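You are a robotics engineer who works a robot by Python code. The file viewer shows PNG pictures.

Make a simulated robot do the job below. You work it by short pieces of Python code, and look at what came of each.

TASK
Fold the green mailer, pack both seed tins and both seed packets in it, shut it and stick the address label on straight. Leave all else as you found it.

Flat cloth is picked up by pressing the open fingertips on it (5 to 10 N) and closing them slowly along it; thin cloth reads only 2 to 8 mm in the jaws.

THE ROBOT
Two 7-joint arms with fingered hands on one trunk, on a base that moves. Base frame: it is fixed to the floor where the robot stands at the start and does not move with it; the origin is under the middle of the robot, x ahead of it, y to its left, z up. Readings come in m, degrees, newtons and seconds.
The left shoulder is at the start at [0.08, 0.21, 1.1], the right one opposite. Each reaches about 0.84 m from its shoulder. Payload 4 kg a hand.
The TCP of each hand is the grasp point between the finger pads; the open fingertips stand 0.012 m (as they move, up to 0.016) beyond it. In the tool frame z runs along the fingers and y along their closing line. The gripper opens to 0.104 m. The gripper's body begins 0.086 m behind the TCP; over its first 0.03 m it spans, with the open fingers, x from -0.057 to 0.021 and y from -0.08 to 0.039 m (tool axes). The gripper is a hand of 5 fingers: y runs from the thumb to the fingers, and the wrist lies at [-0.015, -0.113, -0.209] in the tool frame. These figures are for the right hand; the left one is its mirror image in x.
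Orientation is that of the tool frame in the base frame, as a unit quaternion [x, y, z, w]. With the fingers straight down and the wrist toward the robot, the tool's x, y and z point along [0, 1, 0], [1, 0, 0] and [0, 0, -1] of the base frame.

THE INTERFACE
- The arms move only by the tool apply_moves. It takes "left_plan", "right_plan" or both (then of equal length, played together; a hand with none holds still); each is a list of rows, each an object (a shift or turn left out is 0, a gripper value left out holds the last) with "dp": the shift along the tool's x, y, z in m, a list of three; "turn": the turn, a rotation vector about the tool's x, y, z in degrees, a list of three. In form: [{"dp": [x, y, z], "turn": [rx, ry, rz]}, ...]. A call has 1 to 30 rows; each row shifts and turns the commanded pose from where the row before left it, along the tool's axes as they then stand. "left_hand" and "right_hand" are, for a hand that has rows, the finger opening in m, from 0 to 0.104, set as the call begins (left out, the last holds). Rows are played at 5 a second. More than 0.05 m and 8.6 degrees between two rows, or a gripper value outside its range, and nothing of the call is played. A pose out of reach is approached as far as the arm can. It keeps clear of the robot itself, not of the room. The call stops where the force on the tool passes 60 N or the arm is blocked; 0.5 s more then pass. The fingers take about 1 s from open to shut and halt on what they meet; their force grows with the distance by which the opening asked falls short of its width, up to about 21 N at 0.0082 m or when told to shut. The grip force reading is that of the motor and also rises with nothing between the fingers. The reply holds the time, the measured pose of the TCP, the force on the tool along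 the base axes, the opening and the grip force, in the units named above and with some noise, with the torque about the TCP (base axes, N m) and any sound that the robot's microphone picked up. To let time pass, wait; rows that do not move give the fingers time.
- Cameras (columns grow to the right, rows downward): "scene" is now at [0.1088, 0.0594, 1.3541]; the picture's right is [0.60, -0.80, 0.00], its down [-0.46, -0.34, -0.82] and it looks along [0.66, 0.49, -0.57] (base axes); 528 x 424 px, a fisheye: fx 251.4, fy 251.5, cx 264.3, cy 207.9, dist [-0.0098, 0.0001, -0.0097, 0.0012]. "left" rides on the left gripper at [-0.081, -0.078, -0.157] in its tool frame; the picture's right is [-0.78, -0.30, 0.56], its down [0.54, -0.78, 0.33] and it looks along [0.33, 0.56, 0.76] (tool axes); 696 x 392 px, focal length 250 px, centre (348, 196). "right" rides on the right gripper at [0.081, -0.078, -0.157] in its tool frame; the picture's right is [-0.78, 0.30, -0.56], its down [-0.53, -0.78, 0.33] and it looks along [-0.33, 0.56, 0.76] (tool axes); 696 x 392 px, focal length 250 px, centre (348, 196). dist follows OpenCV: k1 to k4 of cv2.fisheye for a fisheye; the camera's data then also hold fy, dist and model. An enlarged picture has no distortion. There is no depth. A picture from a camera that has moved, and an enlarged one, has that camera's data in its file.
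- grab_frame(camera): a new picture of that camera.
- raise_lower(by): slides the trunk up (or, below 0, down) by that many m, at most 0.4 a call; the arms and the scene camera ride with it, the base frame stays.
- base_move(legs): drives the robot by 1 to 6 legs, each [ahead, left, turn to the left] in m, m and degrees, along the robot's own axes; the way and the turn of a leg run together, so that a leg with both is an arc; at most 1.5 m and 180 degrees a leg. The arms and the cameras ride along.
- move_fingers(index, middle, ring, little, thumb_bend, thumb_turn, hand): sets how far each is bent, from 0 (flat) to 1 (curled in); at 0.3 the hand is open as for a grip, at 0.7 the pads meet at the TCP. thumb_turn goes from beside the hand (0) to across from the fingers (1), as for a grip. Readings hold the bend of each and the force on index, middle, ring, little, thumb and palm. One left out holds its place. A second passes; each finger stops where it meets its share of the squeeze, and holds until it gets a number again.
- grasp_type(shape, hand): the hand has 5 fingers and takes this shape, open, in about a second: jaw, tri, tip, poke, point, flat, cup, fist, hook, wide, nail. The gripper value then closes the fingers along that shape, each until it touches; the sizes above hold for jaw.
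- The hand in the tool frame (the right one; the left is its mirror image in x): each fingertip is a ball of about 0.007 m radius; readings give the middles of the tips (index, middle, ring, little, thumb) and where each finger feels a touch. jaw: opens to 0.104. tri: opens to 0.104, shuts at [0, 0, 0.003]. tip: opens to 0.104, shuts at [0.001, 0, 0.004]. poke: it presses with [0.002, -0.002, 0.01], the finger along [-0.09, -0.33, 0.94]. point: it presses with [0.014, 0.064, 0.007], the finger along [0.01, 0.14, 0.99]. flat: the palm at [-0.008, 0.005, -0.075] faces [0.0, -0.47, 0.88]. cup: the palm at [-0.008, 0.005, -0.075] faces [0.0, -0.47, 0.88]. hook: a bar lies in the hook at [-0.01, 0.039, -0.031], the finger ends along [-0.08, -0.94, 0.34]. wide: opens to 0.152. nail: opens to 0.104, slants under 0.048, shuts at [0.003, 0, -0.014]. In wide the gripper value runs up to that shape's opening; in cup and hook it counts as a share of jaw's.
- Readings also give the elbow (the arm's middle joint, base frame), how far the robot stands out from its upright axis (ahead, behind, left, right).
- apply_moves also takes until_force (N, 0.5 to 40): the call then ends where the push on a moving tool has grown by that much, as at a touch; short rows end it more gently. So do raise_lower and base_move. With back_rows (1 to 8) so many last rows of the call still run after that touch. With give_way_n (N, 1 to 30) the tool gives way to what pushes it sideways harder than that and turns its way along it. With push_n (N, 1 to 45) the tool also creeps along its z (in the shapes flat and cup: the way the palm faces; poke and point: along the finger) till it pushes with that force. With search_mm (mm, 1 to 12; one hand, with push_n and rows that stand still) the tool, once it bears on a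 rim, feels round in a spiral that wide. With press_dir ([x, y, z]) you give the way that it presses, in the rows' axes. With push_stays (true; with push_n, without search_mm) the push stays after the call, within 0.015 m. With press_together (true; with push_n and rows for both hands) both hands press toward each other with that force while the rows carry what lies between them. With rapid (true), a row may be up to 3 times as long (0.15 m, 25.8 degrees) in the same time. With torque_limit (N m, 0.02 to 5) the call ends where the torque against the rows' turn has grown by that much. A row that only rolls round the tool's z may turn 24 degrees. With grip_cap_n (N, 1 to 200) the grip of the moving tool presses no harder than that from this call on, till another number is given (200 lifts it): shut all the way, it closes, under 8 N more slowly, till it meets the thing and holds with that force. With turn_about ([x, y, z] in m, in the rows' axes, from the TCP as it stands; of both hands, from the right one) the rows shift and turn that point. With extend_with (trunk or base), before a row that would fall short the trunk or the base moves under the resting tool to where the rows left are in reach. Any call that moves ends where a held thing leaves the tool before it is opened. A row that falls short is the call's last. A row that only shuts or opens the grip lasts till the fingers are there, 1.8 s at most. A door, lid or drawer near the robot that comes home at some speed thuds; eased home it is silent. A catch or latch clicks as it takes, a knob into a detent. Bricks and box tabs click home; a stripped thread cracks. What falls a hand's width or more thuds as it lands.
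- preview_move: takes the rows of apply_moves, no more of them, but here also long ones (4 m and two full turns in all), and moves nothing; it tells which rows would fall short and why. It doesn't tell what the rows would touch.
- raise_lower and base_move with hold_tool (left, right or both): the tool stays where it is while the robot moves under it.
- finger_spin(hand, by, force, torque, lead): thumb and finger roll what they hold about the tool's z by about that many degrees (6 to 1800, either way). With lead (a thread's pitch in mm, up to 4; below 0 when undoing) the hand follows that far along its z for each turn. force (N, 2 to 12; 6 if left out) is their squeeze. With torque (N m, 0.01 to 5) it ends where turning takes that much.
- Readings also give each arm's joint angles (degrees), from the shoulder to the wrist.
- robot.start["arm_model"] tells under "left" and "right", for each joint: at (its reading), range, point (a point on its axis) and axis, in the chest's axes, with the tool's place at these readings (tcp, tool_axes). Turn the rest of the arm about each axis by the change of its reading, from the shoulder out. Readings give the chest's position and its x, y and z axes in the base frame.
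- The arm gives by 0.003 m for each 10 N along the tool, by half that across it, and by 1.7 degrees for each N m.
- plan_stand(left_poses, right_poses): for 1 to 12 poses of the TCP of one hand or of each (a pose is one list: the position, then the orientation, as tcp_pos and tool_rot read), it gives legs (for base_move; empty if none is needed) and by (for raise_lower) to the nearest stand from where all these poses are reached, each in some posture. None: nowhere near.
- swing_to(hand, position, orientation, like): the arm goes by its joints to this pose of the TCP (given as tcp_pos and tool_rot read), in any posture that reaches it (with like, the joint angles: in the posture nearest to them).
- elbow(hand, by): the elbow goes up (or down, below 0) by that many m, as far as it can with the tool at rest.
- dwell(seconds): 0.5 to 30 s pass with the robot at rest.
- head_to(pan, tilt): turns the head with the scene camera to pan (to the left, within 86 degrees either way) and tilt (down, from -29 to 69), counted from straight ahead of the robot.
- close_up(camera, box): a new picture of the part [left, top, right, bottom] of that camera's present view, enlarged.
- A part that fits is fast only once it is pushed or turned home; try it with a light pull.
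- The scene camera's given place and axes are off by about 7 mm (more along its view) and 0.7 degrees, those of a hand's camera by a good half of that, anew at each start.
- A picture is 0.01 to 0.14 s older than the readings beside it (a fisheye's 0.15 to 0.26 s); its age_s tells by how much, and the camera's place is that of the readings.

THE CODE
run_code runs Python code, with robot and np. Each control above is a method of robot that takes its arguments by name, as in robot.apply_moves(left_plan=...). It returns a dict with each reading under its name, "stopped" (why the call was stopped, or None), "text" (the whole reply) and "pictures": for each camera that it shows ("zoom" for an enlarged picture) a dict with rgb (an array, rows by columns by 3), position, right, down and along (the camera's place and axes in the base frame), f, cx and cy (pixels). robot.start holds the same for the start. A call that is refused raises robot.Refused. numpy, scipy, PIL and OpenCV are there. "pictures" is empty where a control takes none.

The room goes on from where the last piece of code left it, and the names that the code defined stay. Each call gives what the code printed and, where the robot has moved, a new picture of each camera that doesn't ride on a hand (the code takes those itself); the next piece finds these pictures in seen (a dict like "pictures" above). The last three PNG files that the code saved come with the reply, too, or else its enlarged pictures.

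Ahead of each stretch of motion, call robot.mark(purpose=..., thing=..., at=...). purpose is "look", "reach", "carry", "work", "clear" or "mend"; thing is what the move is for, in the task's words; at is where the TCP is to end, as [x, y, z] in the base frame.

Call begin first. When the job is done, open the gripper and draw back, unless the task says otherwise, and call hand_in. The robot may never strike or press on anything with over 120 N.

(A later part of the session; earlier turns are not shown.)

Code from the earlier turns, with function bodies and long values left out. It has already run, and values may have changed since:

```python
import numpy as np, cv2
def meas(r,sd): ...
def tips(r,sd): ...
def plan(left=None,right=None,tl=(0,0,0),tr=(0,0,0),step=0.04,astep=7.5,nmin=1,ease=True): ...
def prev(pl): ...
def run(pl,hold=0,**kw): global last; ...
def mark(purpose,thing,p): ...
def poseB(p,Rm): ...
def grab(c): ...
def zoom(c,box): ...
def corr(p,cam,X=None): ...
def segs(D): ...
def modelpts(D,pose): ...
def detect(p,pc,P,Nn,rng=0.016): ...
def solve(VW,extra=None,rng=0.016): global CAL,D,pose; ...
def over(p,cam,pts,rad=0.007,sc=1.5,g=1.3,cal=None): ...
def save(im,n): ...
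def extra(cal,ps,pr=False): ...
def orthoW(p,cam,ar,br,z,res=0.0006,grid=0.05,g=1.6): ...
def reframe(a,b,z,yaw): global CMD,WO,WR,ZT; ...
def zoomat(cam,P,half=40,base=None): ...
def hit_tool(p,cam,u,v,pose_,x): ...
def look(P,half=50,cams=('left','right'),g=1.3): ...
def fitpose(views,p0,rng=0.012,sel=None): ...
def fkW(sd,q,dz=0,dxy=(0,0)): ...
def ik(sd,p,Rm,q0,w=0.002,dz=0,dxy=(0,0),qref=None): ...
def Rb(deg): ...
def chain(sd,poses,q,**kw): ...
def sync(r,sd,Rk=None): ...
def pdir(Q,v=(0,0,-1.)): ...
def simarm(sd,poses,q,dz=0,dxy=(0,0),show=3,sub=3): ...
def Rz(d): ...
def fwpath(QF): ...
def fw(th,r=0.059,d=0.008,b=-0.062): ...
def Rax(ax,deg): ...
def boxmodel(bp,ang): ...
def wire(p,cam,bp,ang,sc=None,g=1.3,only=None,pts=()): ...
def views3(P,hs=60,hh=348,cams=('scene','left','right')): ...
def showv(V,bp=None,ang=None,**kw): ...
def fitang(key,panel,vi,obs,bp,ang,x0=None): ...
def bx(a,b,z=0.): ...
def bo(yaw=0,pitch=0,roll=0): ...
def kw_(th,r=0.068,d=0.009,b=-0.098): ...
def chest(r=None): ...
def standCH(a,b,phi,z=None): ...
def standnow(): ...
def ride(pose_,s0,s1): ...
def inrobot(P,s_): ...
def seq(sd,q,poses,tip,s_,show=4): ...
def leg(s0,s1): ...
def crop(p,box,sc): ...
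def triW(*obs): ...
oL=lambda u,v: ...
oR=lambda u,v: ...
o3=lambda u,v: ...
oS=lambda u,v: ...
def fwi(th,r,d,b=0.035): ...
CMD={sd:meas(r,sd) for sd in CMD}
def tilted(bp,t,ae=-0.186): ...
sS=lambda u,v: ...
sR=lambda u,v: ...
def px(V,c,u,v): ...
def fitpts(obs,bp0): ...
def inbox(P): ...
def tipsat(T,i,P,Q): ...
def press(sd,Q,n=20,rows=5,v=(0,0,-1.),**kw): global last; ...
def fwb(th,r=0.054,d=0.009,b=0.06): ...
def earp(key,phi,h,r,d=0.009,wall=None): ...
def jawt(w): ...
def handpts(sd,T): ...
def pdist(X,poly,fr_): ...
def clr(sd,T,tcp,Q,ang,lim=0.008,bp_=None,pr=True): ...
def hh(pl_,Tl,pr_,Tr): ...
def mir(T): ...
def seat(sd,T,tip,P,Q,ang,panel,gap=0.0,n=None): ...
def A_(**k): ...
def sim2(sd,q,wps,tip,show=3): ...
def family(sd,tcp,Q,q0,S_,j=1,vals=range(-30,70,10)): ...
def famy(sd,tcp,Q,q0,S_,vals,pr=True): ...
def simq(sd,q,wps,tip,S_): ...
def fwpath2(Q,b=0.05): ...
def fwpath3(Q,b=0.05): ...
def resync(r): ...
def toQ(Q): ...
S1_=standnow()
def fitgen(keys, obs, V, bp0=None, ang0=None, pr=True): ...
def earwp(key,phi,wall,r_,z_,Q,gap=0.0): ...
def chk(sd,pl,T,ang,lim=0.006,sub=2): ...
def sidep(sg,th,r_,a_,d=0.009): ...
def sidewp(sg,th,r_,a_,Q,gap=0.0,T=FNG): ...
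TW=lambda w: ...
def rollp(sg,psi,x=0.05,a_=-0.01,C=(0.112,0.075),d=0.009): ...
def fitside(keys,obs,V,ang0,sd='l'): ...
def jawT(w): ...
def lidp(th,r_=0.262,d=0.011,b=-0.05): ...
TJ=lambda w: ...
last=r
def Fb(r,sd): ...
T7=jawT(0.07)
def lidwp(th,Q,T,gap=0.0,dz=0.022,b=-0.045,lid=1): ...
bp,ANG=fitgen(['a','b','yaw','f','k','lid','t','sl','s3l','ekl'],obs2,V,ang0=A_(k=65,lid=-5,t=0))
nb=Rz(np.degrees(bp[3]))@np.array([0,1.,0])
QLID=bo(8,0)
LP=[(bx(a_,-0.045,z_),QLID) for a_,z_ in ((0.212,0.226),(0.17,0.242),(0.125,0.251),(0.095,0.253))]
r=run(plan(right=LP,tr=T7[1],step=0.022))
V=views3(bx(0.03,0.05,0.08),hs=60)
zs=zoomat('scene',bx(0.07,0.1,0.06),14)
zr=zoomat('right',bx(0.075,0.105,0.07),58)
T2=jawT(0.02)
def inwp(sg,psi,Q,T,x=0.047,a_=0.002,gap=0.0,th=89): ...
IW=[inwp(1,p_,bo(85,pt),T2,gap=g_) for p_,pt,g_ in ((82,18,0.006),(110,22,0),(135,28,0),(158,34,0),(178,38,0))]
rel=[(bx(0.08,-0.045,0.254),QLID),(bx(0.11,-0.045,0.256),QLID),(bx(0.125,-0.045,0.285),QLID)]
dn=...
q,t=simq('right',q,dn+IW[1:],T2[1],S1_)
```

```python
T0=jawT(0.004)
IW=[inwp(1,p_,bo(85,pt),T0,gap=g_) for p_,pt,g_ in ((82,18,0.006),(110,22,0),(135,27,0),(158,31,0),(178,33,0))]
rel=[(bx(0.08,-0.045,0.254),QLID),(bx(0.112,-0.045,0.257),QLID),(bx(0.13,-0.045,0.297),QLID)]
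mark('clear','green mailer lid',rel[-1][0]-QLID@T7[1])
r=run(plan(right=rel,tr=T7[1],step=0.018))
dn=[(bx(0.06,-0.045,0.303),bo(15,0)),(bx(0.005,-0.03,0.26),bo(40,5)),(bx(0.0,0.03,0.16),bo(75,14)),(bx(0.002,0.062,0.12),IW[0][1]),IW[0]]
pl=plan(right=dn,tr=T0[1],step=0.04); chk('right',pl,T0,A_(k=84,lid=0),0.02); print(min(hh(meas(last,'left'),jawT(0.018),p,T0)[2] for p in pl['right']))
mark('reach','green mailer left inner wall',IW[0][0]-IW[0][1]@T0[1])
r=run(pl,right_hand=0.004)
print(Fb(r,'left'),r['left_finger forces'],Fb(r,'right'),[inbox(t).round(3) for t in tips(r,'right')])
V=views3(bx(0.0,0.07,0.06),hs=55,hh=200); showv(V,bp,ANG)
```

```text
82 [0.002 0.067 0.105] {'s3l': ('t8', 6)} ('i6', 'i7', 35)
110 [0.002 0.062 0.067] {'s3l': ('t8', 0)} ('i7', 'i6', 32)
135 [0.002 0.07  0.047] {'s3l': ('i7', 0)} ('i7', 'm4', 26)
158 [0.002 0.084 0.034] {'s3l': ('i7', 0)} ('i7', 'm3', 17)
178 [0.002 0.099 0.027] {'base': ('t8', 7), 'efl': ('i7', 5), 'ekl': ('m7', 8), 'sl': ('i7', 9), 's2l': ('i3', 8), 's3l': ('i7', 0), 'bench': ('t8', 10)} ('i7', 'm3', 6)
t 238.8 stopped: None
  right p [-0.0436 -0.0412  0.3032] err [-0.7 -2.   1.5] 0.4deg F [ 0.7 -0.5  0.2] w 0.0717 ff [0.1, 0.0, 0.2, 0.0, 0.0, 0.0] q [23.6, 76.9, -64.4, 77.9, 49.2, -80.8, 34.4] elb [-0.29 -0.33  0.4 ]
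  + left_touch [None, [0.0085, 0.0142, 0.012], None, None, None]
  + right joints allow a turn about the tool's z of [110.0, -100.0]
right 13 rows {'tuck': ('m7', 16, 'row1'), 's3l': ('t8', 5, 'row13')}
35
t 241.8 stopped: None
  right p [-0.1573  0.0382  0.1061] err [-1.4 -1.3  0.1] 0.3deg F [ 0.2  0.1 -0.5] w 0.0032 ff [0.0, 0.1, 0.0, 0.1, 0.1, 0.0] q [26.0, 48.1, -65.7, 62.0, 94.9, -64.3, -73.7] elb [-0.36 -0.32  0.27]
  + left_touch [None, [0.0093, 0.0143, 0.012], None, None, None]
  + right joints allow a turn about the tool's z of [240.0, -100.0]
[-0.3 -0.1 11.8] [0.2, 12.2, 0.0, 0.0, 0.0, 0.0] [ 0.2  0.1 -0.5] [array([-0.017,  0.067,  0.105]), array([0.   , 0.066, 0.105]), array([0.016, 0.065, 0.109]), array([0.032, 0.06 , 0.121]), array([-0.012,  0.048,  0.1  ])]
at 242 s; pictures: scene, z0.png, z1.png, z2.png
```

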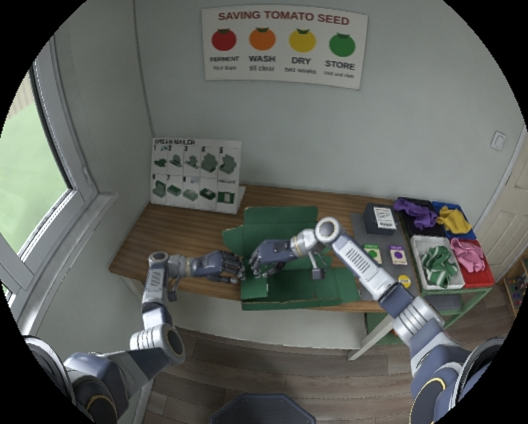

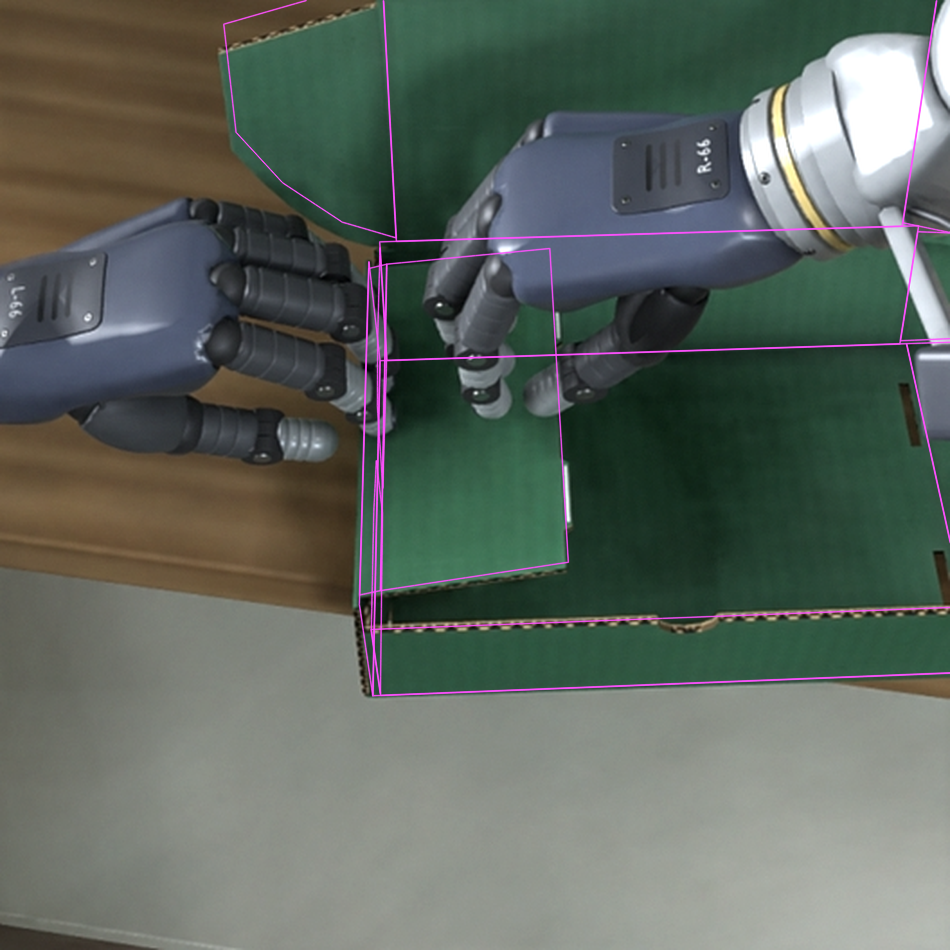

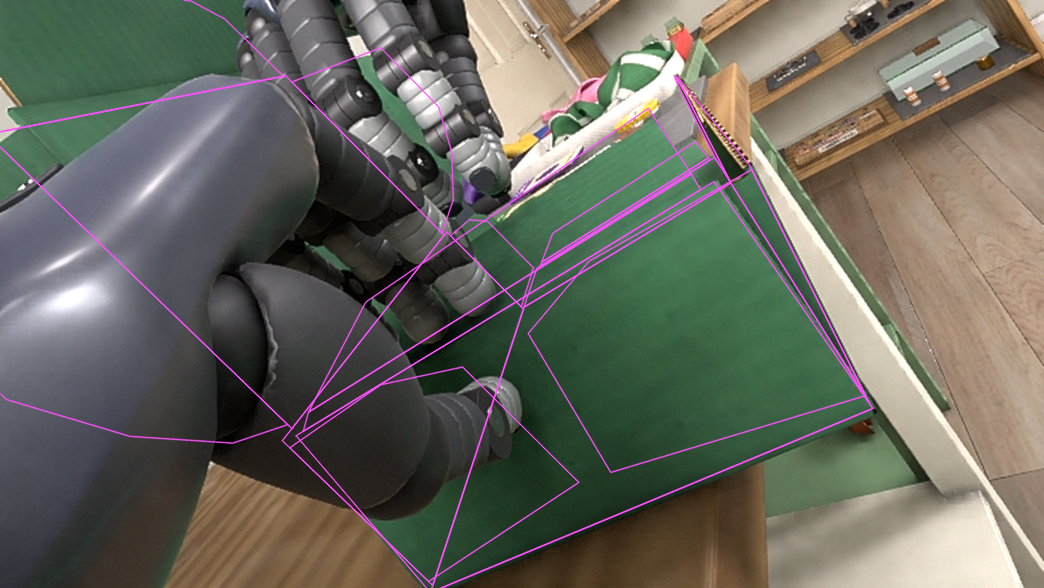

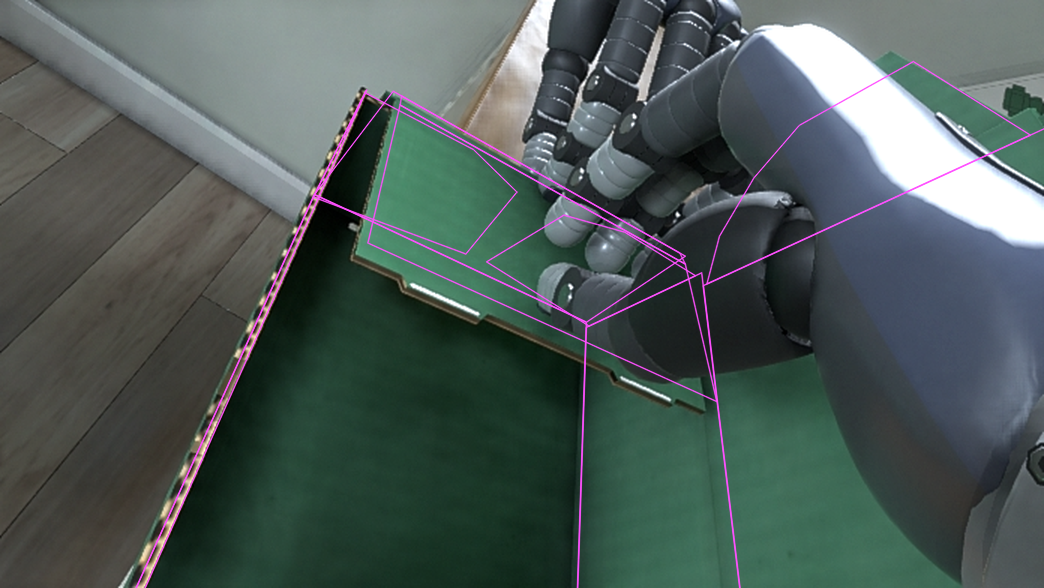

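```python
mark('work','green mailer left inner wall',IW[-1][0]-IW[-1][1]@T0[1])
pl=plan(right=IW[1:4],tr=T0[1],step=0.011,left=[(CMD['left'][0]+[0,0,-0.002]+nb*0.001,CMD['left'][1])])
r=run(pl)
print(Fb(r,'left'),Fb(r,'right'),[inbox(t).round(3) for t in tips(r,'right')],[inbox(t).round(3) for t in tips(r,'left')])
V=views3(bx(0.0,0.09,0.04),hs=50,hh=200); showv(V,bp,A_(s2l=85,s3l=74,k=85))
```

```text
t 244.2 stopped: None
  left p [-0.158   0.1062  0.0686] err [ 2.5 -2.6  2.5] 0.9deg F [-0.6 -3.4 12.2] w 0.0187 ff [3.2, 8.6, 0.1, 0.1, 0.0, 0.0] q [4.3, 37.4, 22.6, 32.0, 65.3, -98.0, -113.9] elb [-0.45  0.21  0.22]
  right p [-0.1573  0.0533  0.035 ] err [ 1.7 -2.9  2.2] 0.6deg F [-0.5 -1.6  1.3] w 0.0039 ff [2.2, 0.2, 0.0, 0.0, 0.1, 0.0] q [17.5, 41.2, -56.4, 40.7, 109.3, -65.1, -101.7] elb [-0.38 -0.28  0.24]
  + left_touch [[-0.0058, 0.0124, 0.0066], [0.0127, 0.012, 0.0093], None, None, None]
  + right_touch [[0.01, 0.0073, 0.012], None, None, None, None]
  + left joints allow a turn about the tool's z of [30.0, -260.0]
  + right joints allow a turn about the tool's z of [50.0, -40.0]
[-1.2 -3.3 12.2] [-0.8 -1.5  1.3] [array([-0.014,  0.082,  0.035]), array([0.003, 0.08 , 0.036]), array([0.019, 0.079, 0.04 ]), array([0.035, 0.072, 0.051]), array([-0.009,  0.064,  0.028])] [array([-0.005,  0.11 ,  0.078]), array([0.011, 0.112, 0.077]), array([0.027, 0.114, 0.081]), array([0.042, 0.123, 0.091]), array([-0.   ,  0.133,  0.055])]
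at 244 s; pictures: scene, z0.png, z1.png, z2.png
```

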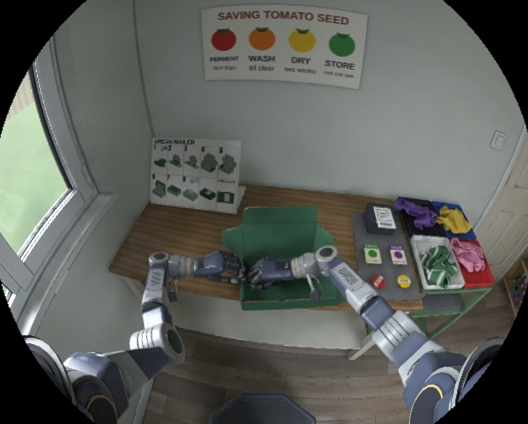

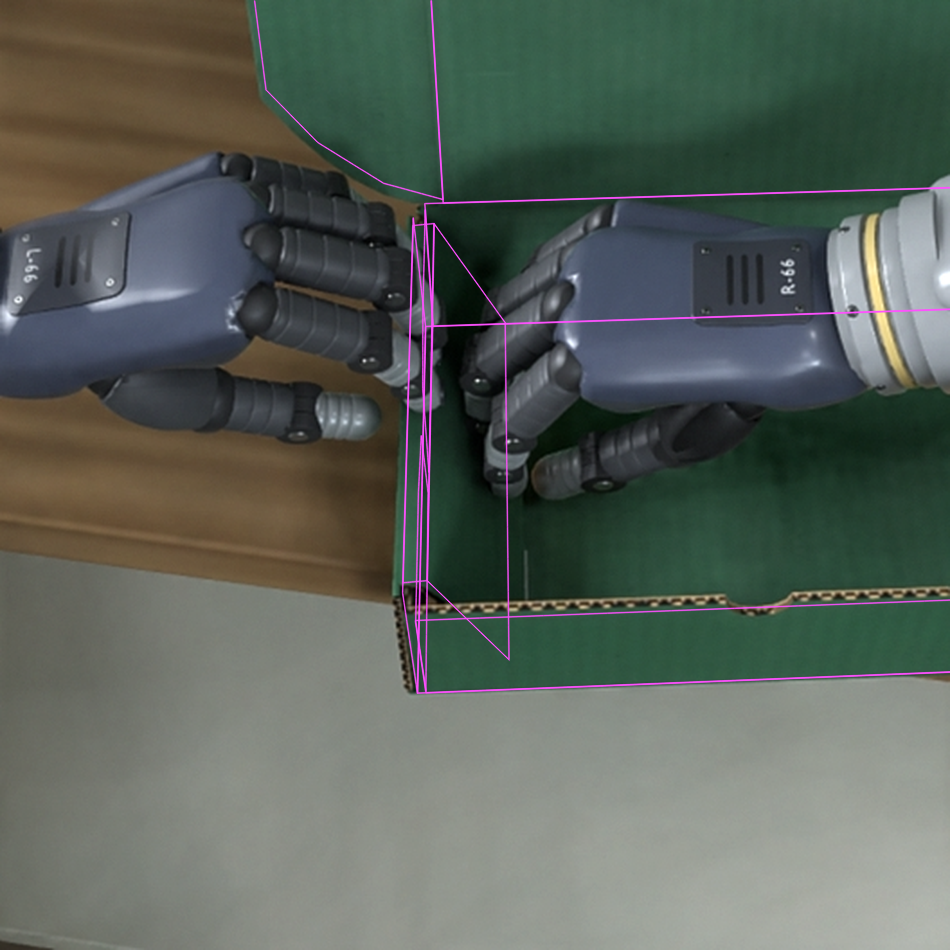

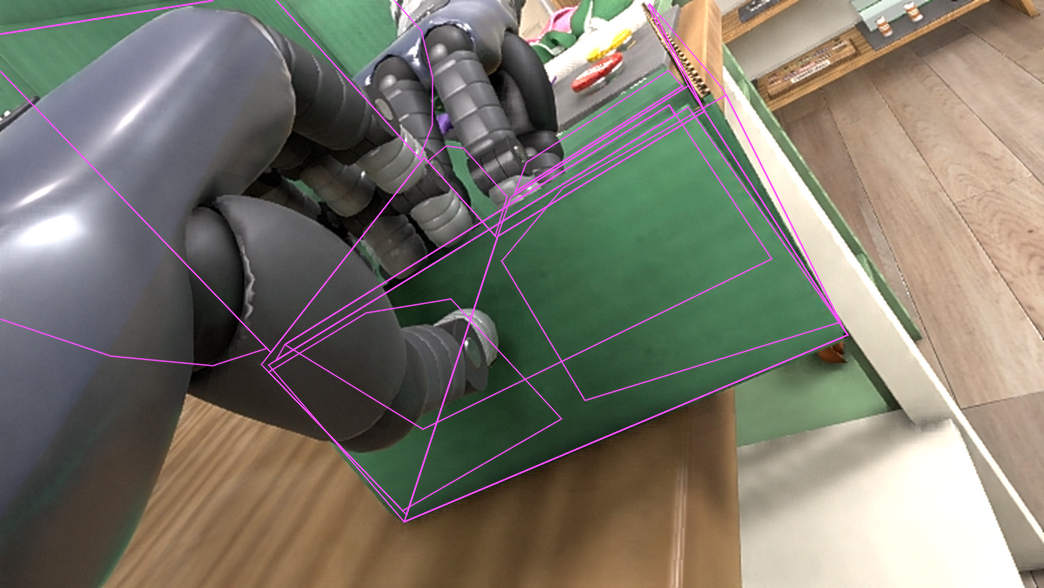

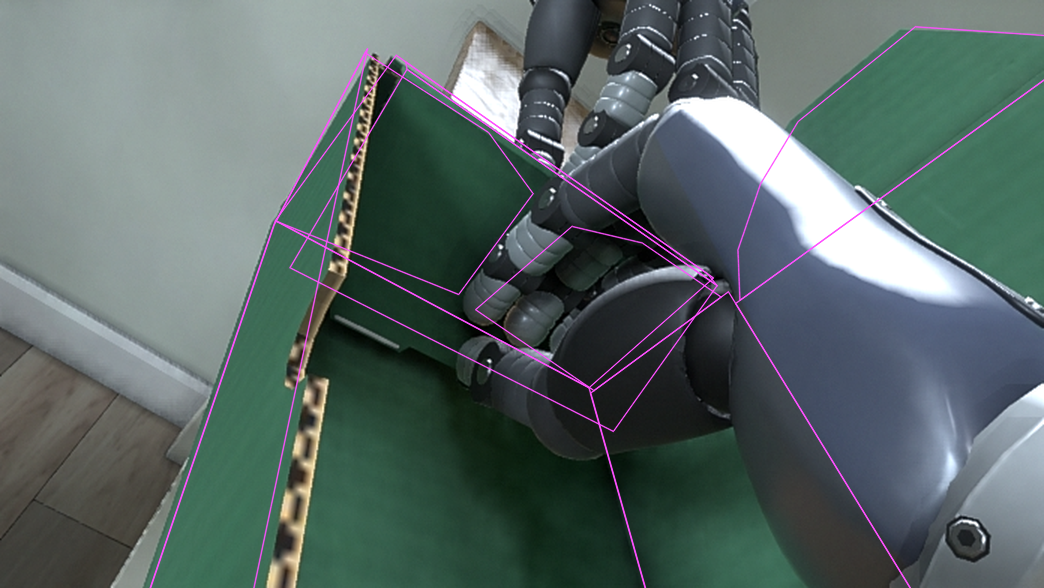

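```python
pl=plan(right=[(bx(0.002,0.094,0.029),IW[-1][1]),(bx(0.002,0.104,0.027),IW[-1][1])],tr=T0[1],step=0.004,ease=False,left=[(CMD['left'][0]+[0,0,0.001]-nb*0.002,CMD['left'][1])])
r=run(pl,until_force=7)
print(Fb(r,'left'),Fb(r,'right'),[inbox(t).round(3) for t in tips(r,'right')],[inbox(t).round(3) for t in tips(r,'left')])
V=views3(bx(0.0,0.09,0.03),hs=50,hh=200); showv(V,bp,A_(s2l=90,s3l=90,k=86,f=87))
```

```text
t 246.0 stopped: stopped in row 6 (right hand): the force on the tool changed by as much as was asked (hand on the other arm); the commanded pose now lies on the row's line, as far along as the tool got
  left p [-0.1565  0.1106  0.0722] err [0. 0. 0.] 0.0deg F [-0.7  2.1  3. ] w 0.0169 ff [0.0, 2.6, 0.0, 0.0, 0.0, 0.0] q [4.3, 37.2, 22.9, 32.8, 65.4, -98.1, -113.6] elb [-0.46  0.21  0.23]
  right p [-0.1599  0.0662  0.0287] err [0. 0. 0.] 0.5deg F [ 2.3 -3.9  0.8] w 0.0041 ff [0.0, 2.7, 0.1, 0.0, 0.0, 0.0] q [14.5, 40.3, -53.4, 37.3, 112.0, -65.1, -105.8] elb [-0.38 -0.27  0.24]
  + left_touch [[-0.0023, 0.0163, 0.0092], [0.0113, 0.0084, 0.0067], None, None, None]
  + right_touch [None, [-0.0117, 0.0278, 0.0002], None, None, None]
  + left joints allow a turn about the tool's z of [30.0, -270.0]
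  + right joints allow a turn about the tool's z of [50.0, -30.0]
  + stopped in row 6 (right hand) the force on the tool changed by as much as was asked (hand on the other arm); the commanded pose now lies on the row's line, as far along as the tool got
[-0.3  2.2  3. ] [ 1.5 -4.2  0.8] [array([-0.014,  0.096,  0.032]), array([0.003, 0.093, 0.029]), array([0.019, 0.092, 0.034]), array([0.034, 0.084, 0.045]), array([-0.01 ,  0.078,  0.021])] [array([-0.003,  0.115,  0.079]), array([0.013, 0.117, 0.08 ]), array([0.03 , 0.118, 0.084]), array([0.044, 0.127, 0.094]), array([0.002, 0.137, 0.058])]
at 246 s; pictures: scene, z0.png, z1.png, z2.png
```

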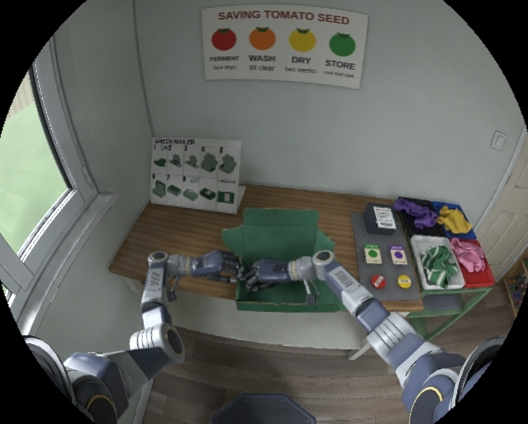

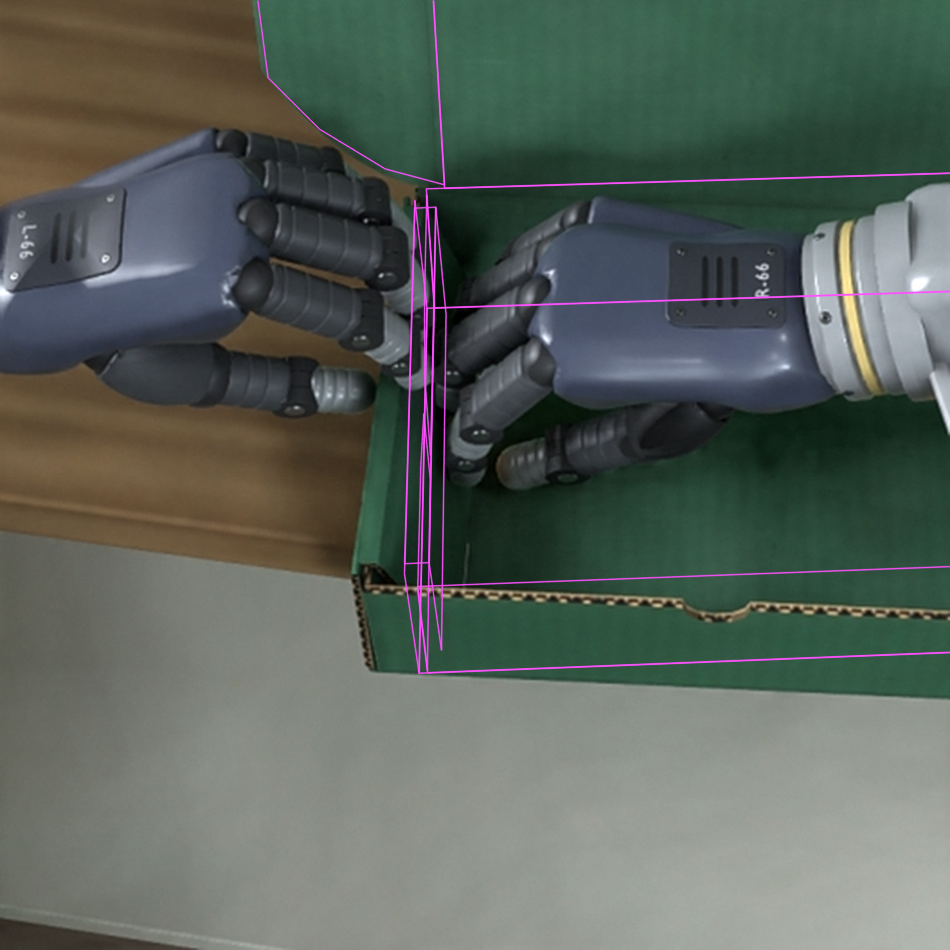

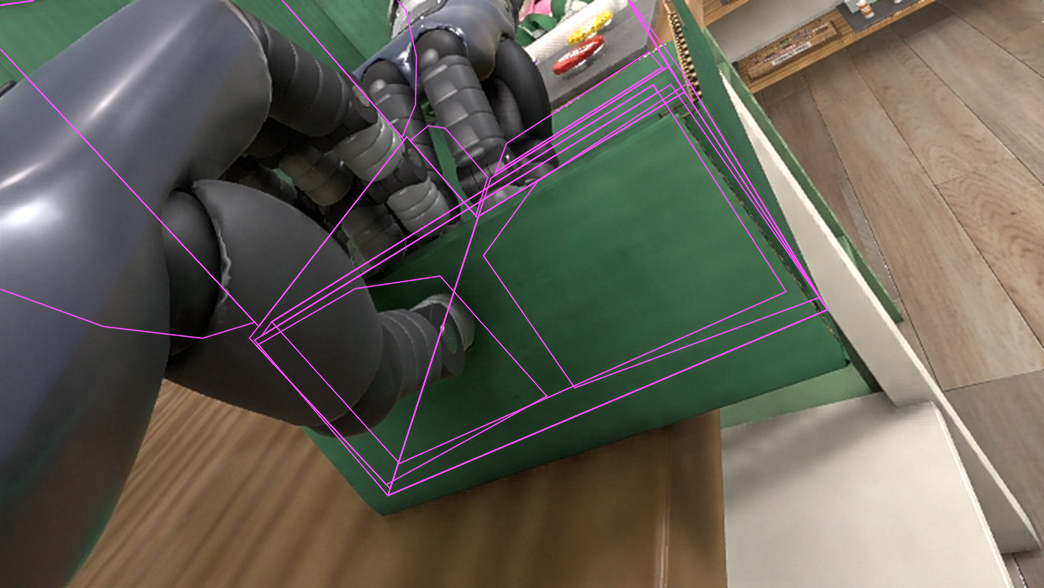

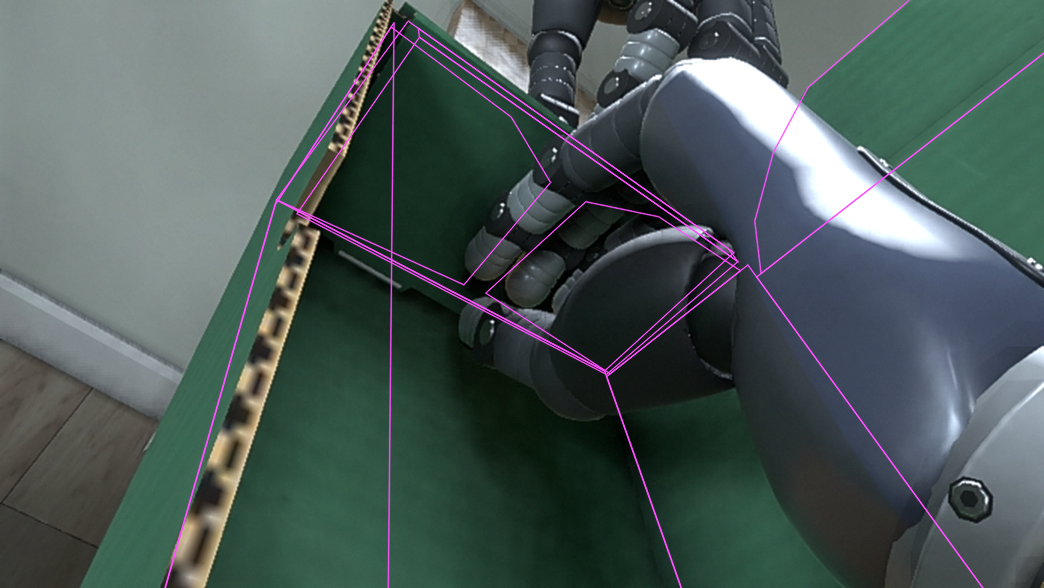

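```python
obs=[(('front',2),'scene',367,588),(('front',1,2),'scene',900,613),(('base',0,3),'scene',420,672),(('base',0,3),'scene',900,695),(('sl',0),'scene',370,669),(('sl',0),'left',846,366),(('sl',3),'left',385,512),(('sl',1),'left',686,114),(('sl',1),'scene',356,574),(('front',1,2),'right',215,500),(('front',1,2),'right',370,60),(('back',2),'scene',418,189),(('base',1,2),'right',660,520)]
bp,ANG=fitgen(['a','b','yaw','f','k','sl'],obs,V,ang0=A_(s2l=120,s3l=35,k=86,f=87))
nf=Rz(np.degrees(bp[3]))@np.array([-1.,0,0]); nb=Rz(np.degrees(bp[3]))@np.array([0,1.,0])
print([inbox(t).round(3) for t in tips(last,'right')],[inbox(t).round(3) for t in tips(last,'left')])
zs=zoomat('scene',bx(-0.06,0.1,0.05),16)
save(wire(V['scene'],'scene',bp,ANG,g=1.5),'z0.png'); save(over(zs,'scene',[],sc=1.8,g=2.0),'z1.png'); save(wire(V['right'],'right',bp,ANG,g=2.0),'z2.png')
```

```text
{'a': -146.3, 'b': -5.8, 'yaw': 5.5, 'f': 84.9, 'k': 86.7, 'sl': 89.8} res [1.3, 0.5, 0.0, 0.1, 0.4, 2.7, 1.9, 3.1, 0.9, 0.5, 0.2, 0.9, 3.6]
[array([-0.013,  0.084,  0.032]), array([0.004, 0.082, 0.029]), array([0.02 , 0.082, 0.034]), array([0.036, 0.076, 0.045]), array([-0.007,  0.066,  0.021])] [array([-0.003,  0.104,  0.079]), array([0.013, 0.107, 0.08 ]), array([0.029, 0.109, 0.084]), array([0.043, 0.12 , 0.094]), array([-0.   ,  0.126,  0.058])]
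at 246 s; pictures: z0.png, z1.png, z2.png
```

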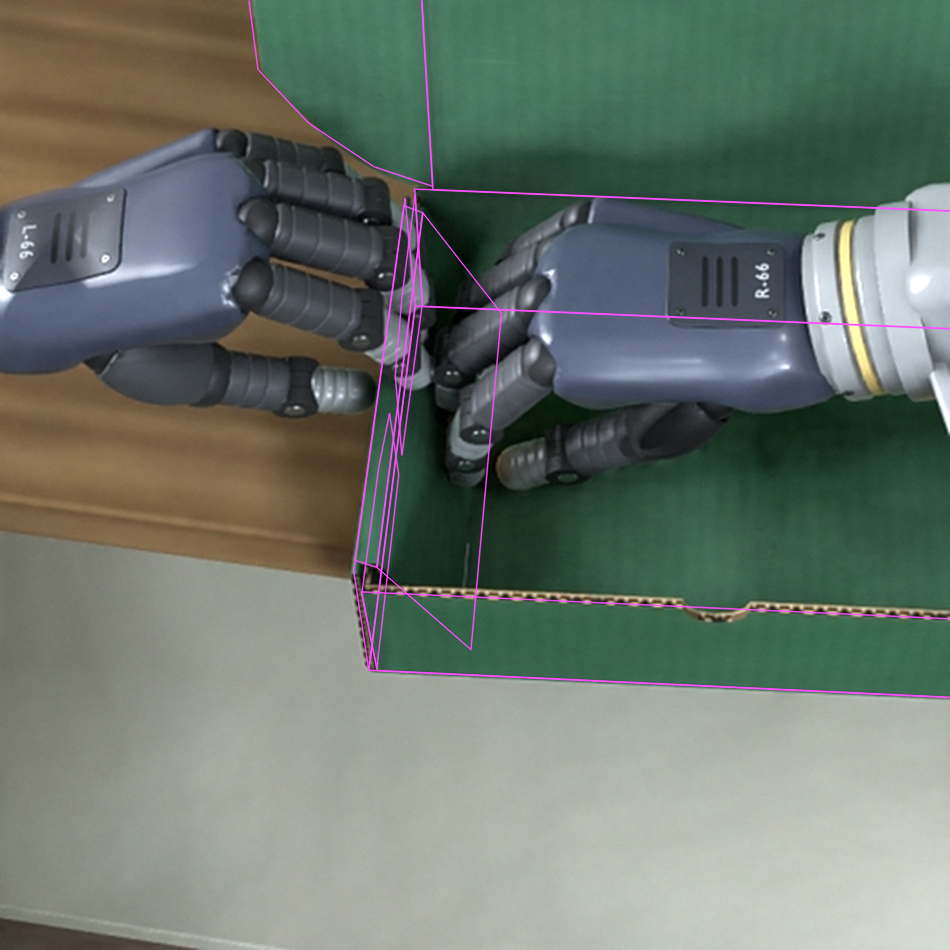

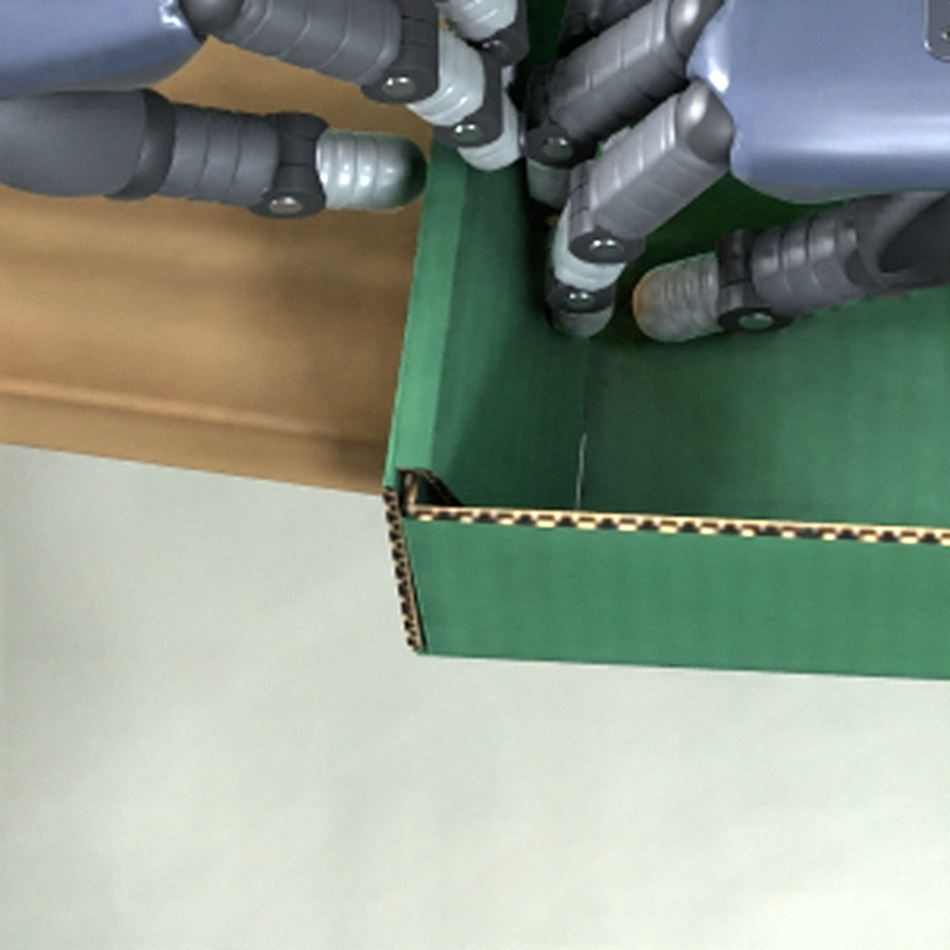

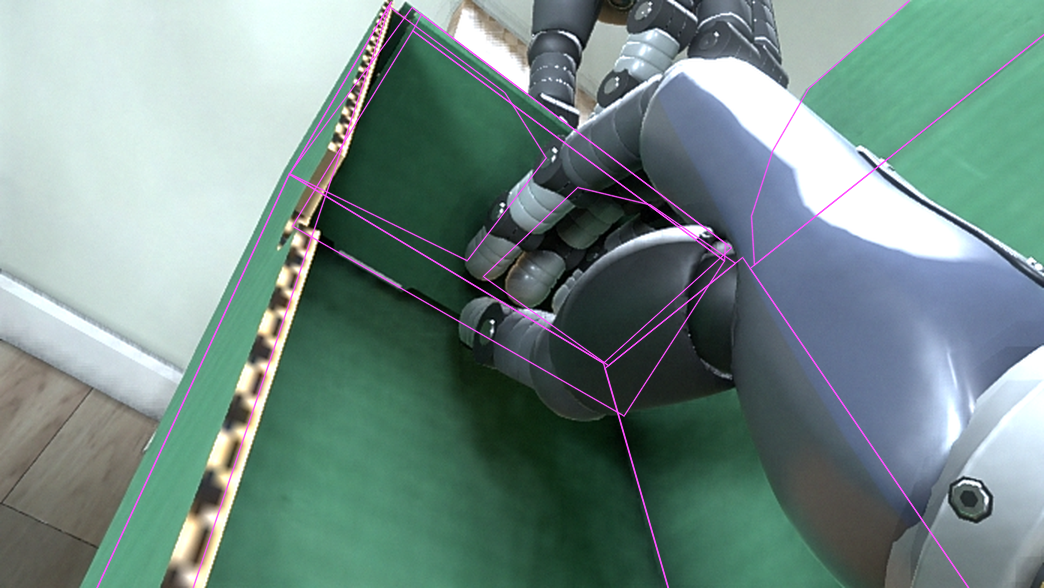

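```python
T8=TJ(0.008); QLP=bo(-86,46); QRI=bo(89,34)
resync(last)
pl=plan(left=[(bx(0.002,0.1255,0.066),QLP)],tl=T8[4],right=[(bx(0.004,0.084,0.026),QRI)],tr=T0[1],nmin=2,ease=False)
r=run(pl,left_hand=0.008)
print(Fb(r,'left'),Fb(r,'right'),[inbox(t).round(3) for t in tips(r,'right')],[inbox(t).round(3) for t in tips(r,'left')])
if not r['stopped']:
    r=run(plan(right=[(bx(0.004,0.106,0.025),QRI)],tr=T0[1],step=0.004,ease=False),until_force=9)
    print(Fb(r,'left'),r['left_finger forces'],Fb(r,'right'),[inbox(t).round(3) for t in tips(r,'right')],[inbox(t).round(3) for t in tips(r,'left')])
V=views3(bx(0.0,0.09,0.03),hs=50,hh=200); showv(V,bp,A_(s2l=90,s3l=90))
```

```text
t 247.0 stopped: None
  left p [-0.1561  0.1125  0.0729] err [-0.8 -0.7 -3.9] 0.5deg F [-0.1  2.5 -1.7] w 0.0147 ff [0.0, 0.2, 0.5, 0.1, 3.3, 0.1] q [6.5, 42.4, 20.4, 25.2, 62.6, -100.3, -115.4] elb [-0.44  0.22  0.24]
  right p [-0.1604  0.0687  0.024 ] err [ 0.1  1.1 -0.4] 0.5deg F [ 0.8 -2.7  2.9] w 0.0041 ff [0.1, 3.1, 0.0, 0.1, 0.0, 0.0] q [13.8, 39.9, -52.8, 36.5, 112.4, -64.6, -106.7] elb [-0.38 -0.27  0.24]
  + left_touch [None, None, [0.0285, 0.0053, 0.0044], None, [-0.0004, -0.0117, 0.007]]
  + right_touch [None, [-0.0116, 0.0307, 0.0006], None, None, None]
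  + left joints allow a turn about the tool's z of [10.0, -250.0]
  + right joints allow a turn about the tool's z of [50.0, -30.0]
[ 0.1  2.5 -1.7] [ 0.5 -2.8  2.9] [array([-0.013,  0.086,  0.025]), array([0.004, 0.088, 0.026]), array([0.02 , 0.084, 0.029]), array([0.036, 0.078, 0.041]), array([-0.007,  0.069,  0.016])] [array([-0.003,  0.108,  0.079]), array([0.013, 0.109, 0.078]), array([0.029, 0.115, 0.079]), array([0.044, 0.123, 0.088]), array([0.001, 0.127, 0.059])]
t 248.5 stopped: stopped in row 5 (right hand): the force on the tool changed by as much as was asked (hand on the other arm); the commanded pose now lies on the row's line, as far along as the tool got
  right p [-0.1617  0.0758  0.0243] err [0. 0. 0.] 0.2deg F [-0.8 -6.   1.7] w 0.0042 ff [0.0, 6.3, 0.0, 0.0, 0.1, 0.0] q [12.7, 39.8, -52.0, 36.3, 112.2, -63.9, -106.6] elb [-0.38 -0.26  0.24]
  + left_touch [None, None, [0.0279, 0.0044, 0.0036], None, [0.0003, -0.0122, 0.0059]]
  + right_touch [None, [-0.0123, 0.028, -0.0004], None, None, None]
  + right joints allow a turn about the tool's z of [50.0, -30.0]
  + stopped in row 5 (right hand) the force on the tool changed by as much as was asked (hand on the other arm); the commanded pose now lies on the row's line, as far along as the tool got
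[ 0.5  5.3 -0.5] [0.1, 0.2, 0.8, 0.1, 5.9, 0.0] [-1.4 -5.9  1.7] [array([-0.013,  0.093,  0.025]), array([0.004, 0.092, 0.024]), array([0.019, 0.091, 0.03 ]), array([0.036, 0.085, 0.041]), array([-0.008,  0.076,  0.016])] [array([-0.002,  0.111,  0.08 ]), array([0.015, 0.112, 0.078]), array([0.031, 0.117, 0.079]), array([0.046, 0.126, 0.089]), array([0.004, 0.131, 0.061])]
at 248 s; pictures: scene, z0.png, z1.png, z2.png
```

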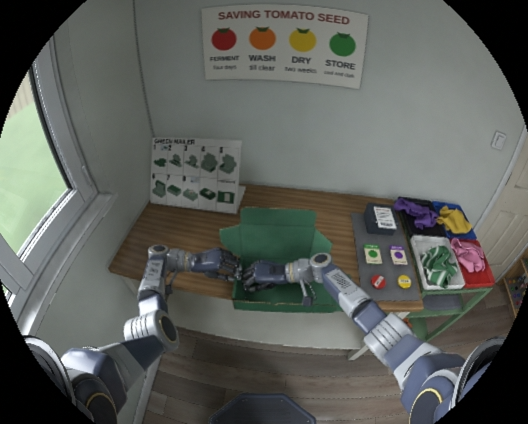

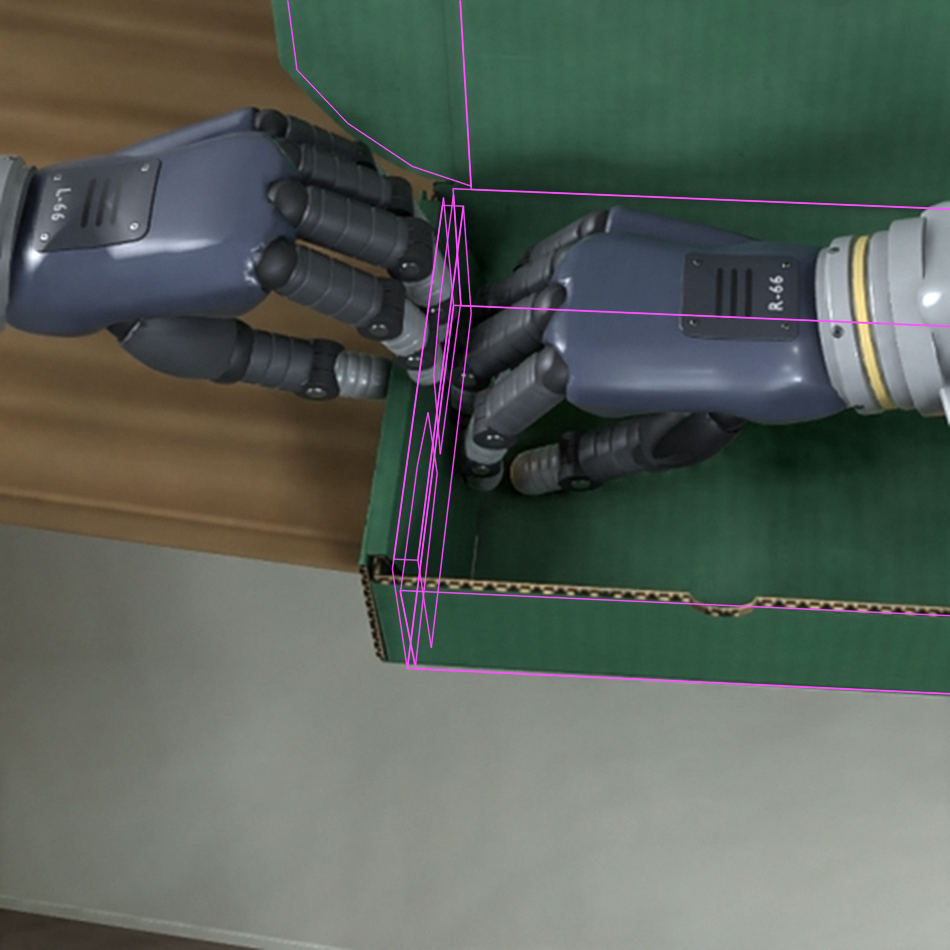

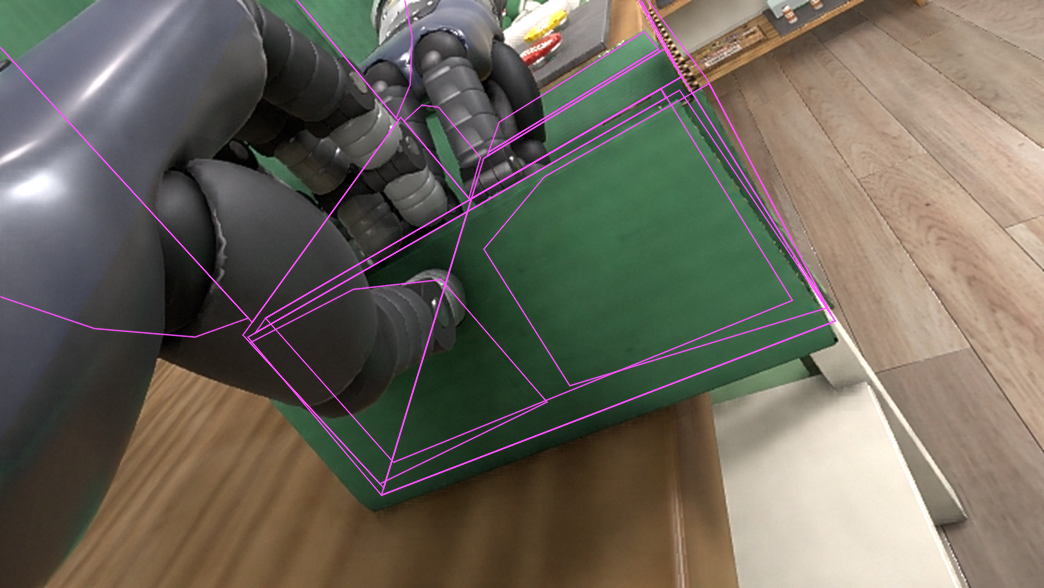

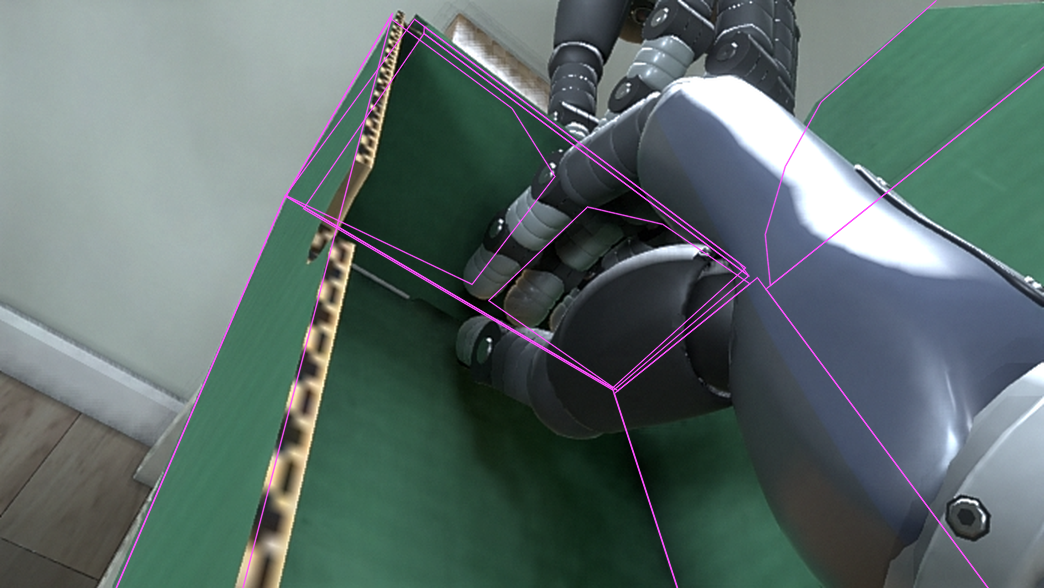

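```python
FLAT=np.array([[0.0122,0.0955,-0.0249],[-0.0104,0.1052,-0.0189],[-0.0327,0.0978,-0.0231],[-0.0526,0.0758,-0.0376],[0.1082,-0.04,-0.0853]])
obs=[(('front',2),'scene',376,577),(('front',1,2),'scene',900,609),(('base',0,3),'scene',420,662),(('base',0,3),'scene',900,693),(('sl',0),'scene',383,660),(('sl',0),'left',836,341),(('sl',3),'left',375,511),(('sl',1),'scene',362,564),(('front',1,2),'right',283,500),(('front',1,2),'right',388,60),(('back',2),'scene',432,182)]
bp,ANG=fitgen(['a','b','yaw','f','k','sl'],obs,V)
nf=Rz(np.degrees(bp[3]))@np.array([-1.,0,0]); nb=Rz(np.degrees(bp[3]))@np.array([0,1.,0])
QRF=bo(88,-10)
def inwp2(psi,x,Q,gap=0.0,s2=90):
    a=A_(sl=90,s2l=s2,s3l=psi-s2); P=rollp(1,psi,x,0.004,C=(0.110,0.072)); P[2]=max(P[2],0.0115)
    n=None if psi<150 else -nb
    P=seat('right',FLAT,FLAT[1],P,Q,a,'s3l',gap,n=n); print(psi,inbox(P).round(3),clr('right',FLAT,P-Q@FLAT[1],Q,a,0.015),hh(meas(last,'left'),jawT(0.012),(P-Q@FLAT[1],Q),FLAT)); return (P,Q)
IW=[inwp2(p_,x_,QRF,g_) for p_,x_,g_ in ((95,0.05,0.012),(115,0.054,0),(135,0.058,0),(157,0.062,0),(180,0.062,0))]
tcpS=bx(-0.006,-0.045,0.10)
print([inbox(tcpS+QRF@t).round(3) for t in FLAT], clr('right',FLAT,tcpS,QRF,A_(s2l=70,s3l=30),0.02))
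```

```text
{'a': -146.6, 'b': 1.4, 'yaw': 4.9, 'f': 86.0, 'k': 86.1, 'sl': 88.1} res [0.6, 0.1, 0.5, 0.2, 0.6, 0.9, 1.0, 0.2, 0.1, 0.5, 1.1]
95 [0.004 0.058 0.089] {'s3l': ('m7', 12)} ('i7', 'm7', 31)
115 [0.004 0.057 0.058] {'s3l': ('m7', 0)} ('i7', 'm7', 37)
135 [0.004 0.062 0.038] {'s3l': ('m7', 0)} ('i7', 'm6', 43)
157 [0.004 0.077 0.018] {'base': ('m7', 9), 's3l': ('m7', 0), 'bench': ('m7', 11)} ('i7', 'm5', 43)
180 [0.004 0.101 0.012] {'base': ('m7', 2), 'efl': ('m7', 8), 'ekl': ('m7', 5), 'sl': ('m7', 8), 's3l': ('m7', 0), 'bench': ('m7', 5)} ('i7', 'm3', 30)
[array([-0.015,  0.054,  0.108]), array([0.008, 0.061, 0.1  ]), array([0.03 , 0.054, 0.106]), array([0.049, 0.034, 0.124]), array([-0.115, -0.066,  0.191])] {}
at 248 s; pictures: none, as the robot has not moved
```

```python
resync(last)
mark('mend','green mailer left inner wall',tcpS)
wp=[(bx(0.004,0.074,0.04),bo(89,30)),(bx(0.004,0.055,0.068),bo(89,22)),(bx(0.004,0.02,0.095),bo(88,10)),(tcpS+QRF@T0[1],QRF)]
r=run(plan(right=wp,tr=T0[1],step=0.025))
print(Fb(r,'left'),r['left_finger forces'])
r=robot.grasp_type(shape='flat',hand='right'); last=r; print(r['right_fingertips'],r['right_bend'])
V=views3(bx(0.0,0.07,0.04),hs=55,hh=200); showv(V,bp,A_(s2l=75,s3l=25))
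```

```text
t 251.0 stopped: None
  right p [-0.1488 -0.0415  0.0994] err [-0.1  2.5 -0.6] 0.4deg F [-0.2 -0.3 -0.7] w 0.0054 ff [0.0, 0.0, 0.0, 0.0, 0.0, 0.0] q [28.0, 57.8, -75.4, 69.6, 75.4, -73.1, -51.0] elb [-0.33 -0.34  0.31]
  + left_touch [[-0.0066, 0.0054, 0.0056], [0.0132, 0.0058, 0.0079], [0.0299, 0.0071, 0.0071], None, [-0.001, -0.0078, 0.0075]]
  + right joints allow a turn about the tool's z of [150.0, -80.0]
[-1.1  0.6  3.6] [0.7, 1.9, 2.3, 0.0, 2.6, 0.0]
[[0.0117, 0.0938, -0.0221], [-0.0105, 0.1029, -0.0168], [-0.0323, 0.092, -0.0185], [-0.0554, 0.0695, -0.0302], [0.0441, 0.0535, -0.0461]] [0.02, 0.02, 0.05, 0.09, 0.34, 0.21]
at 252 s; pictures: scene, z0.png, z1.png, z2.png
```

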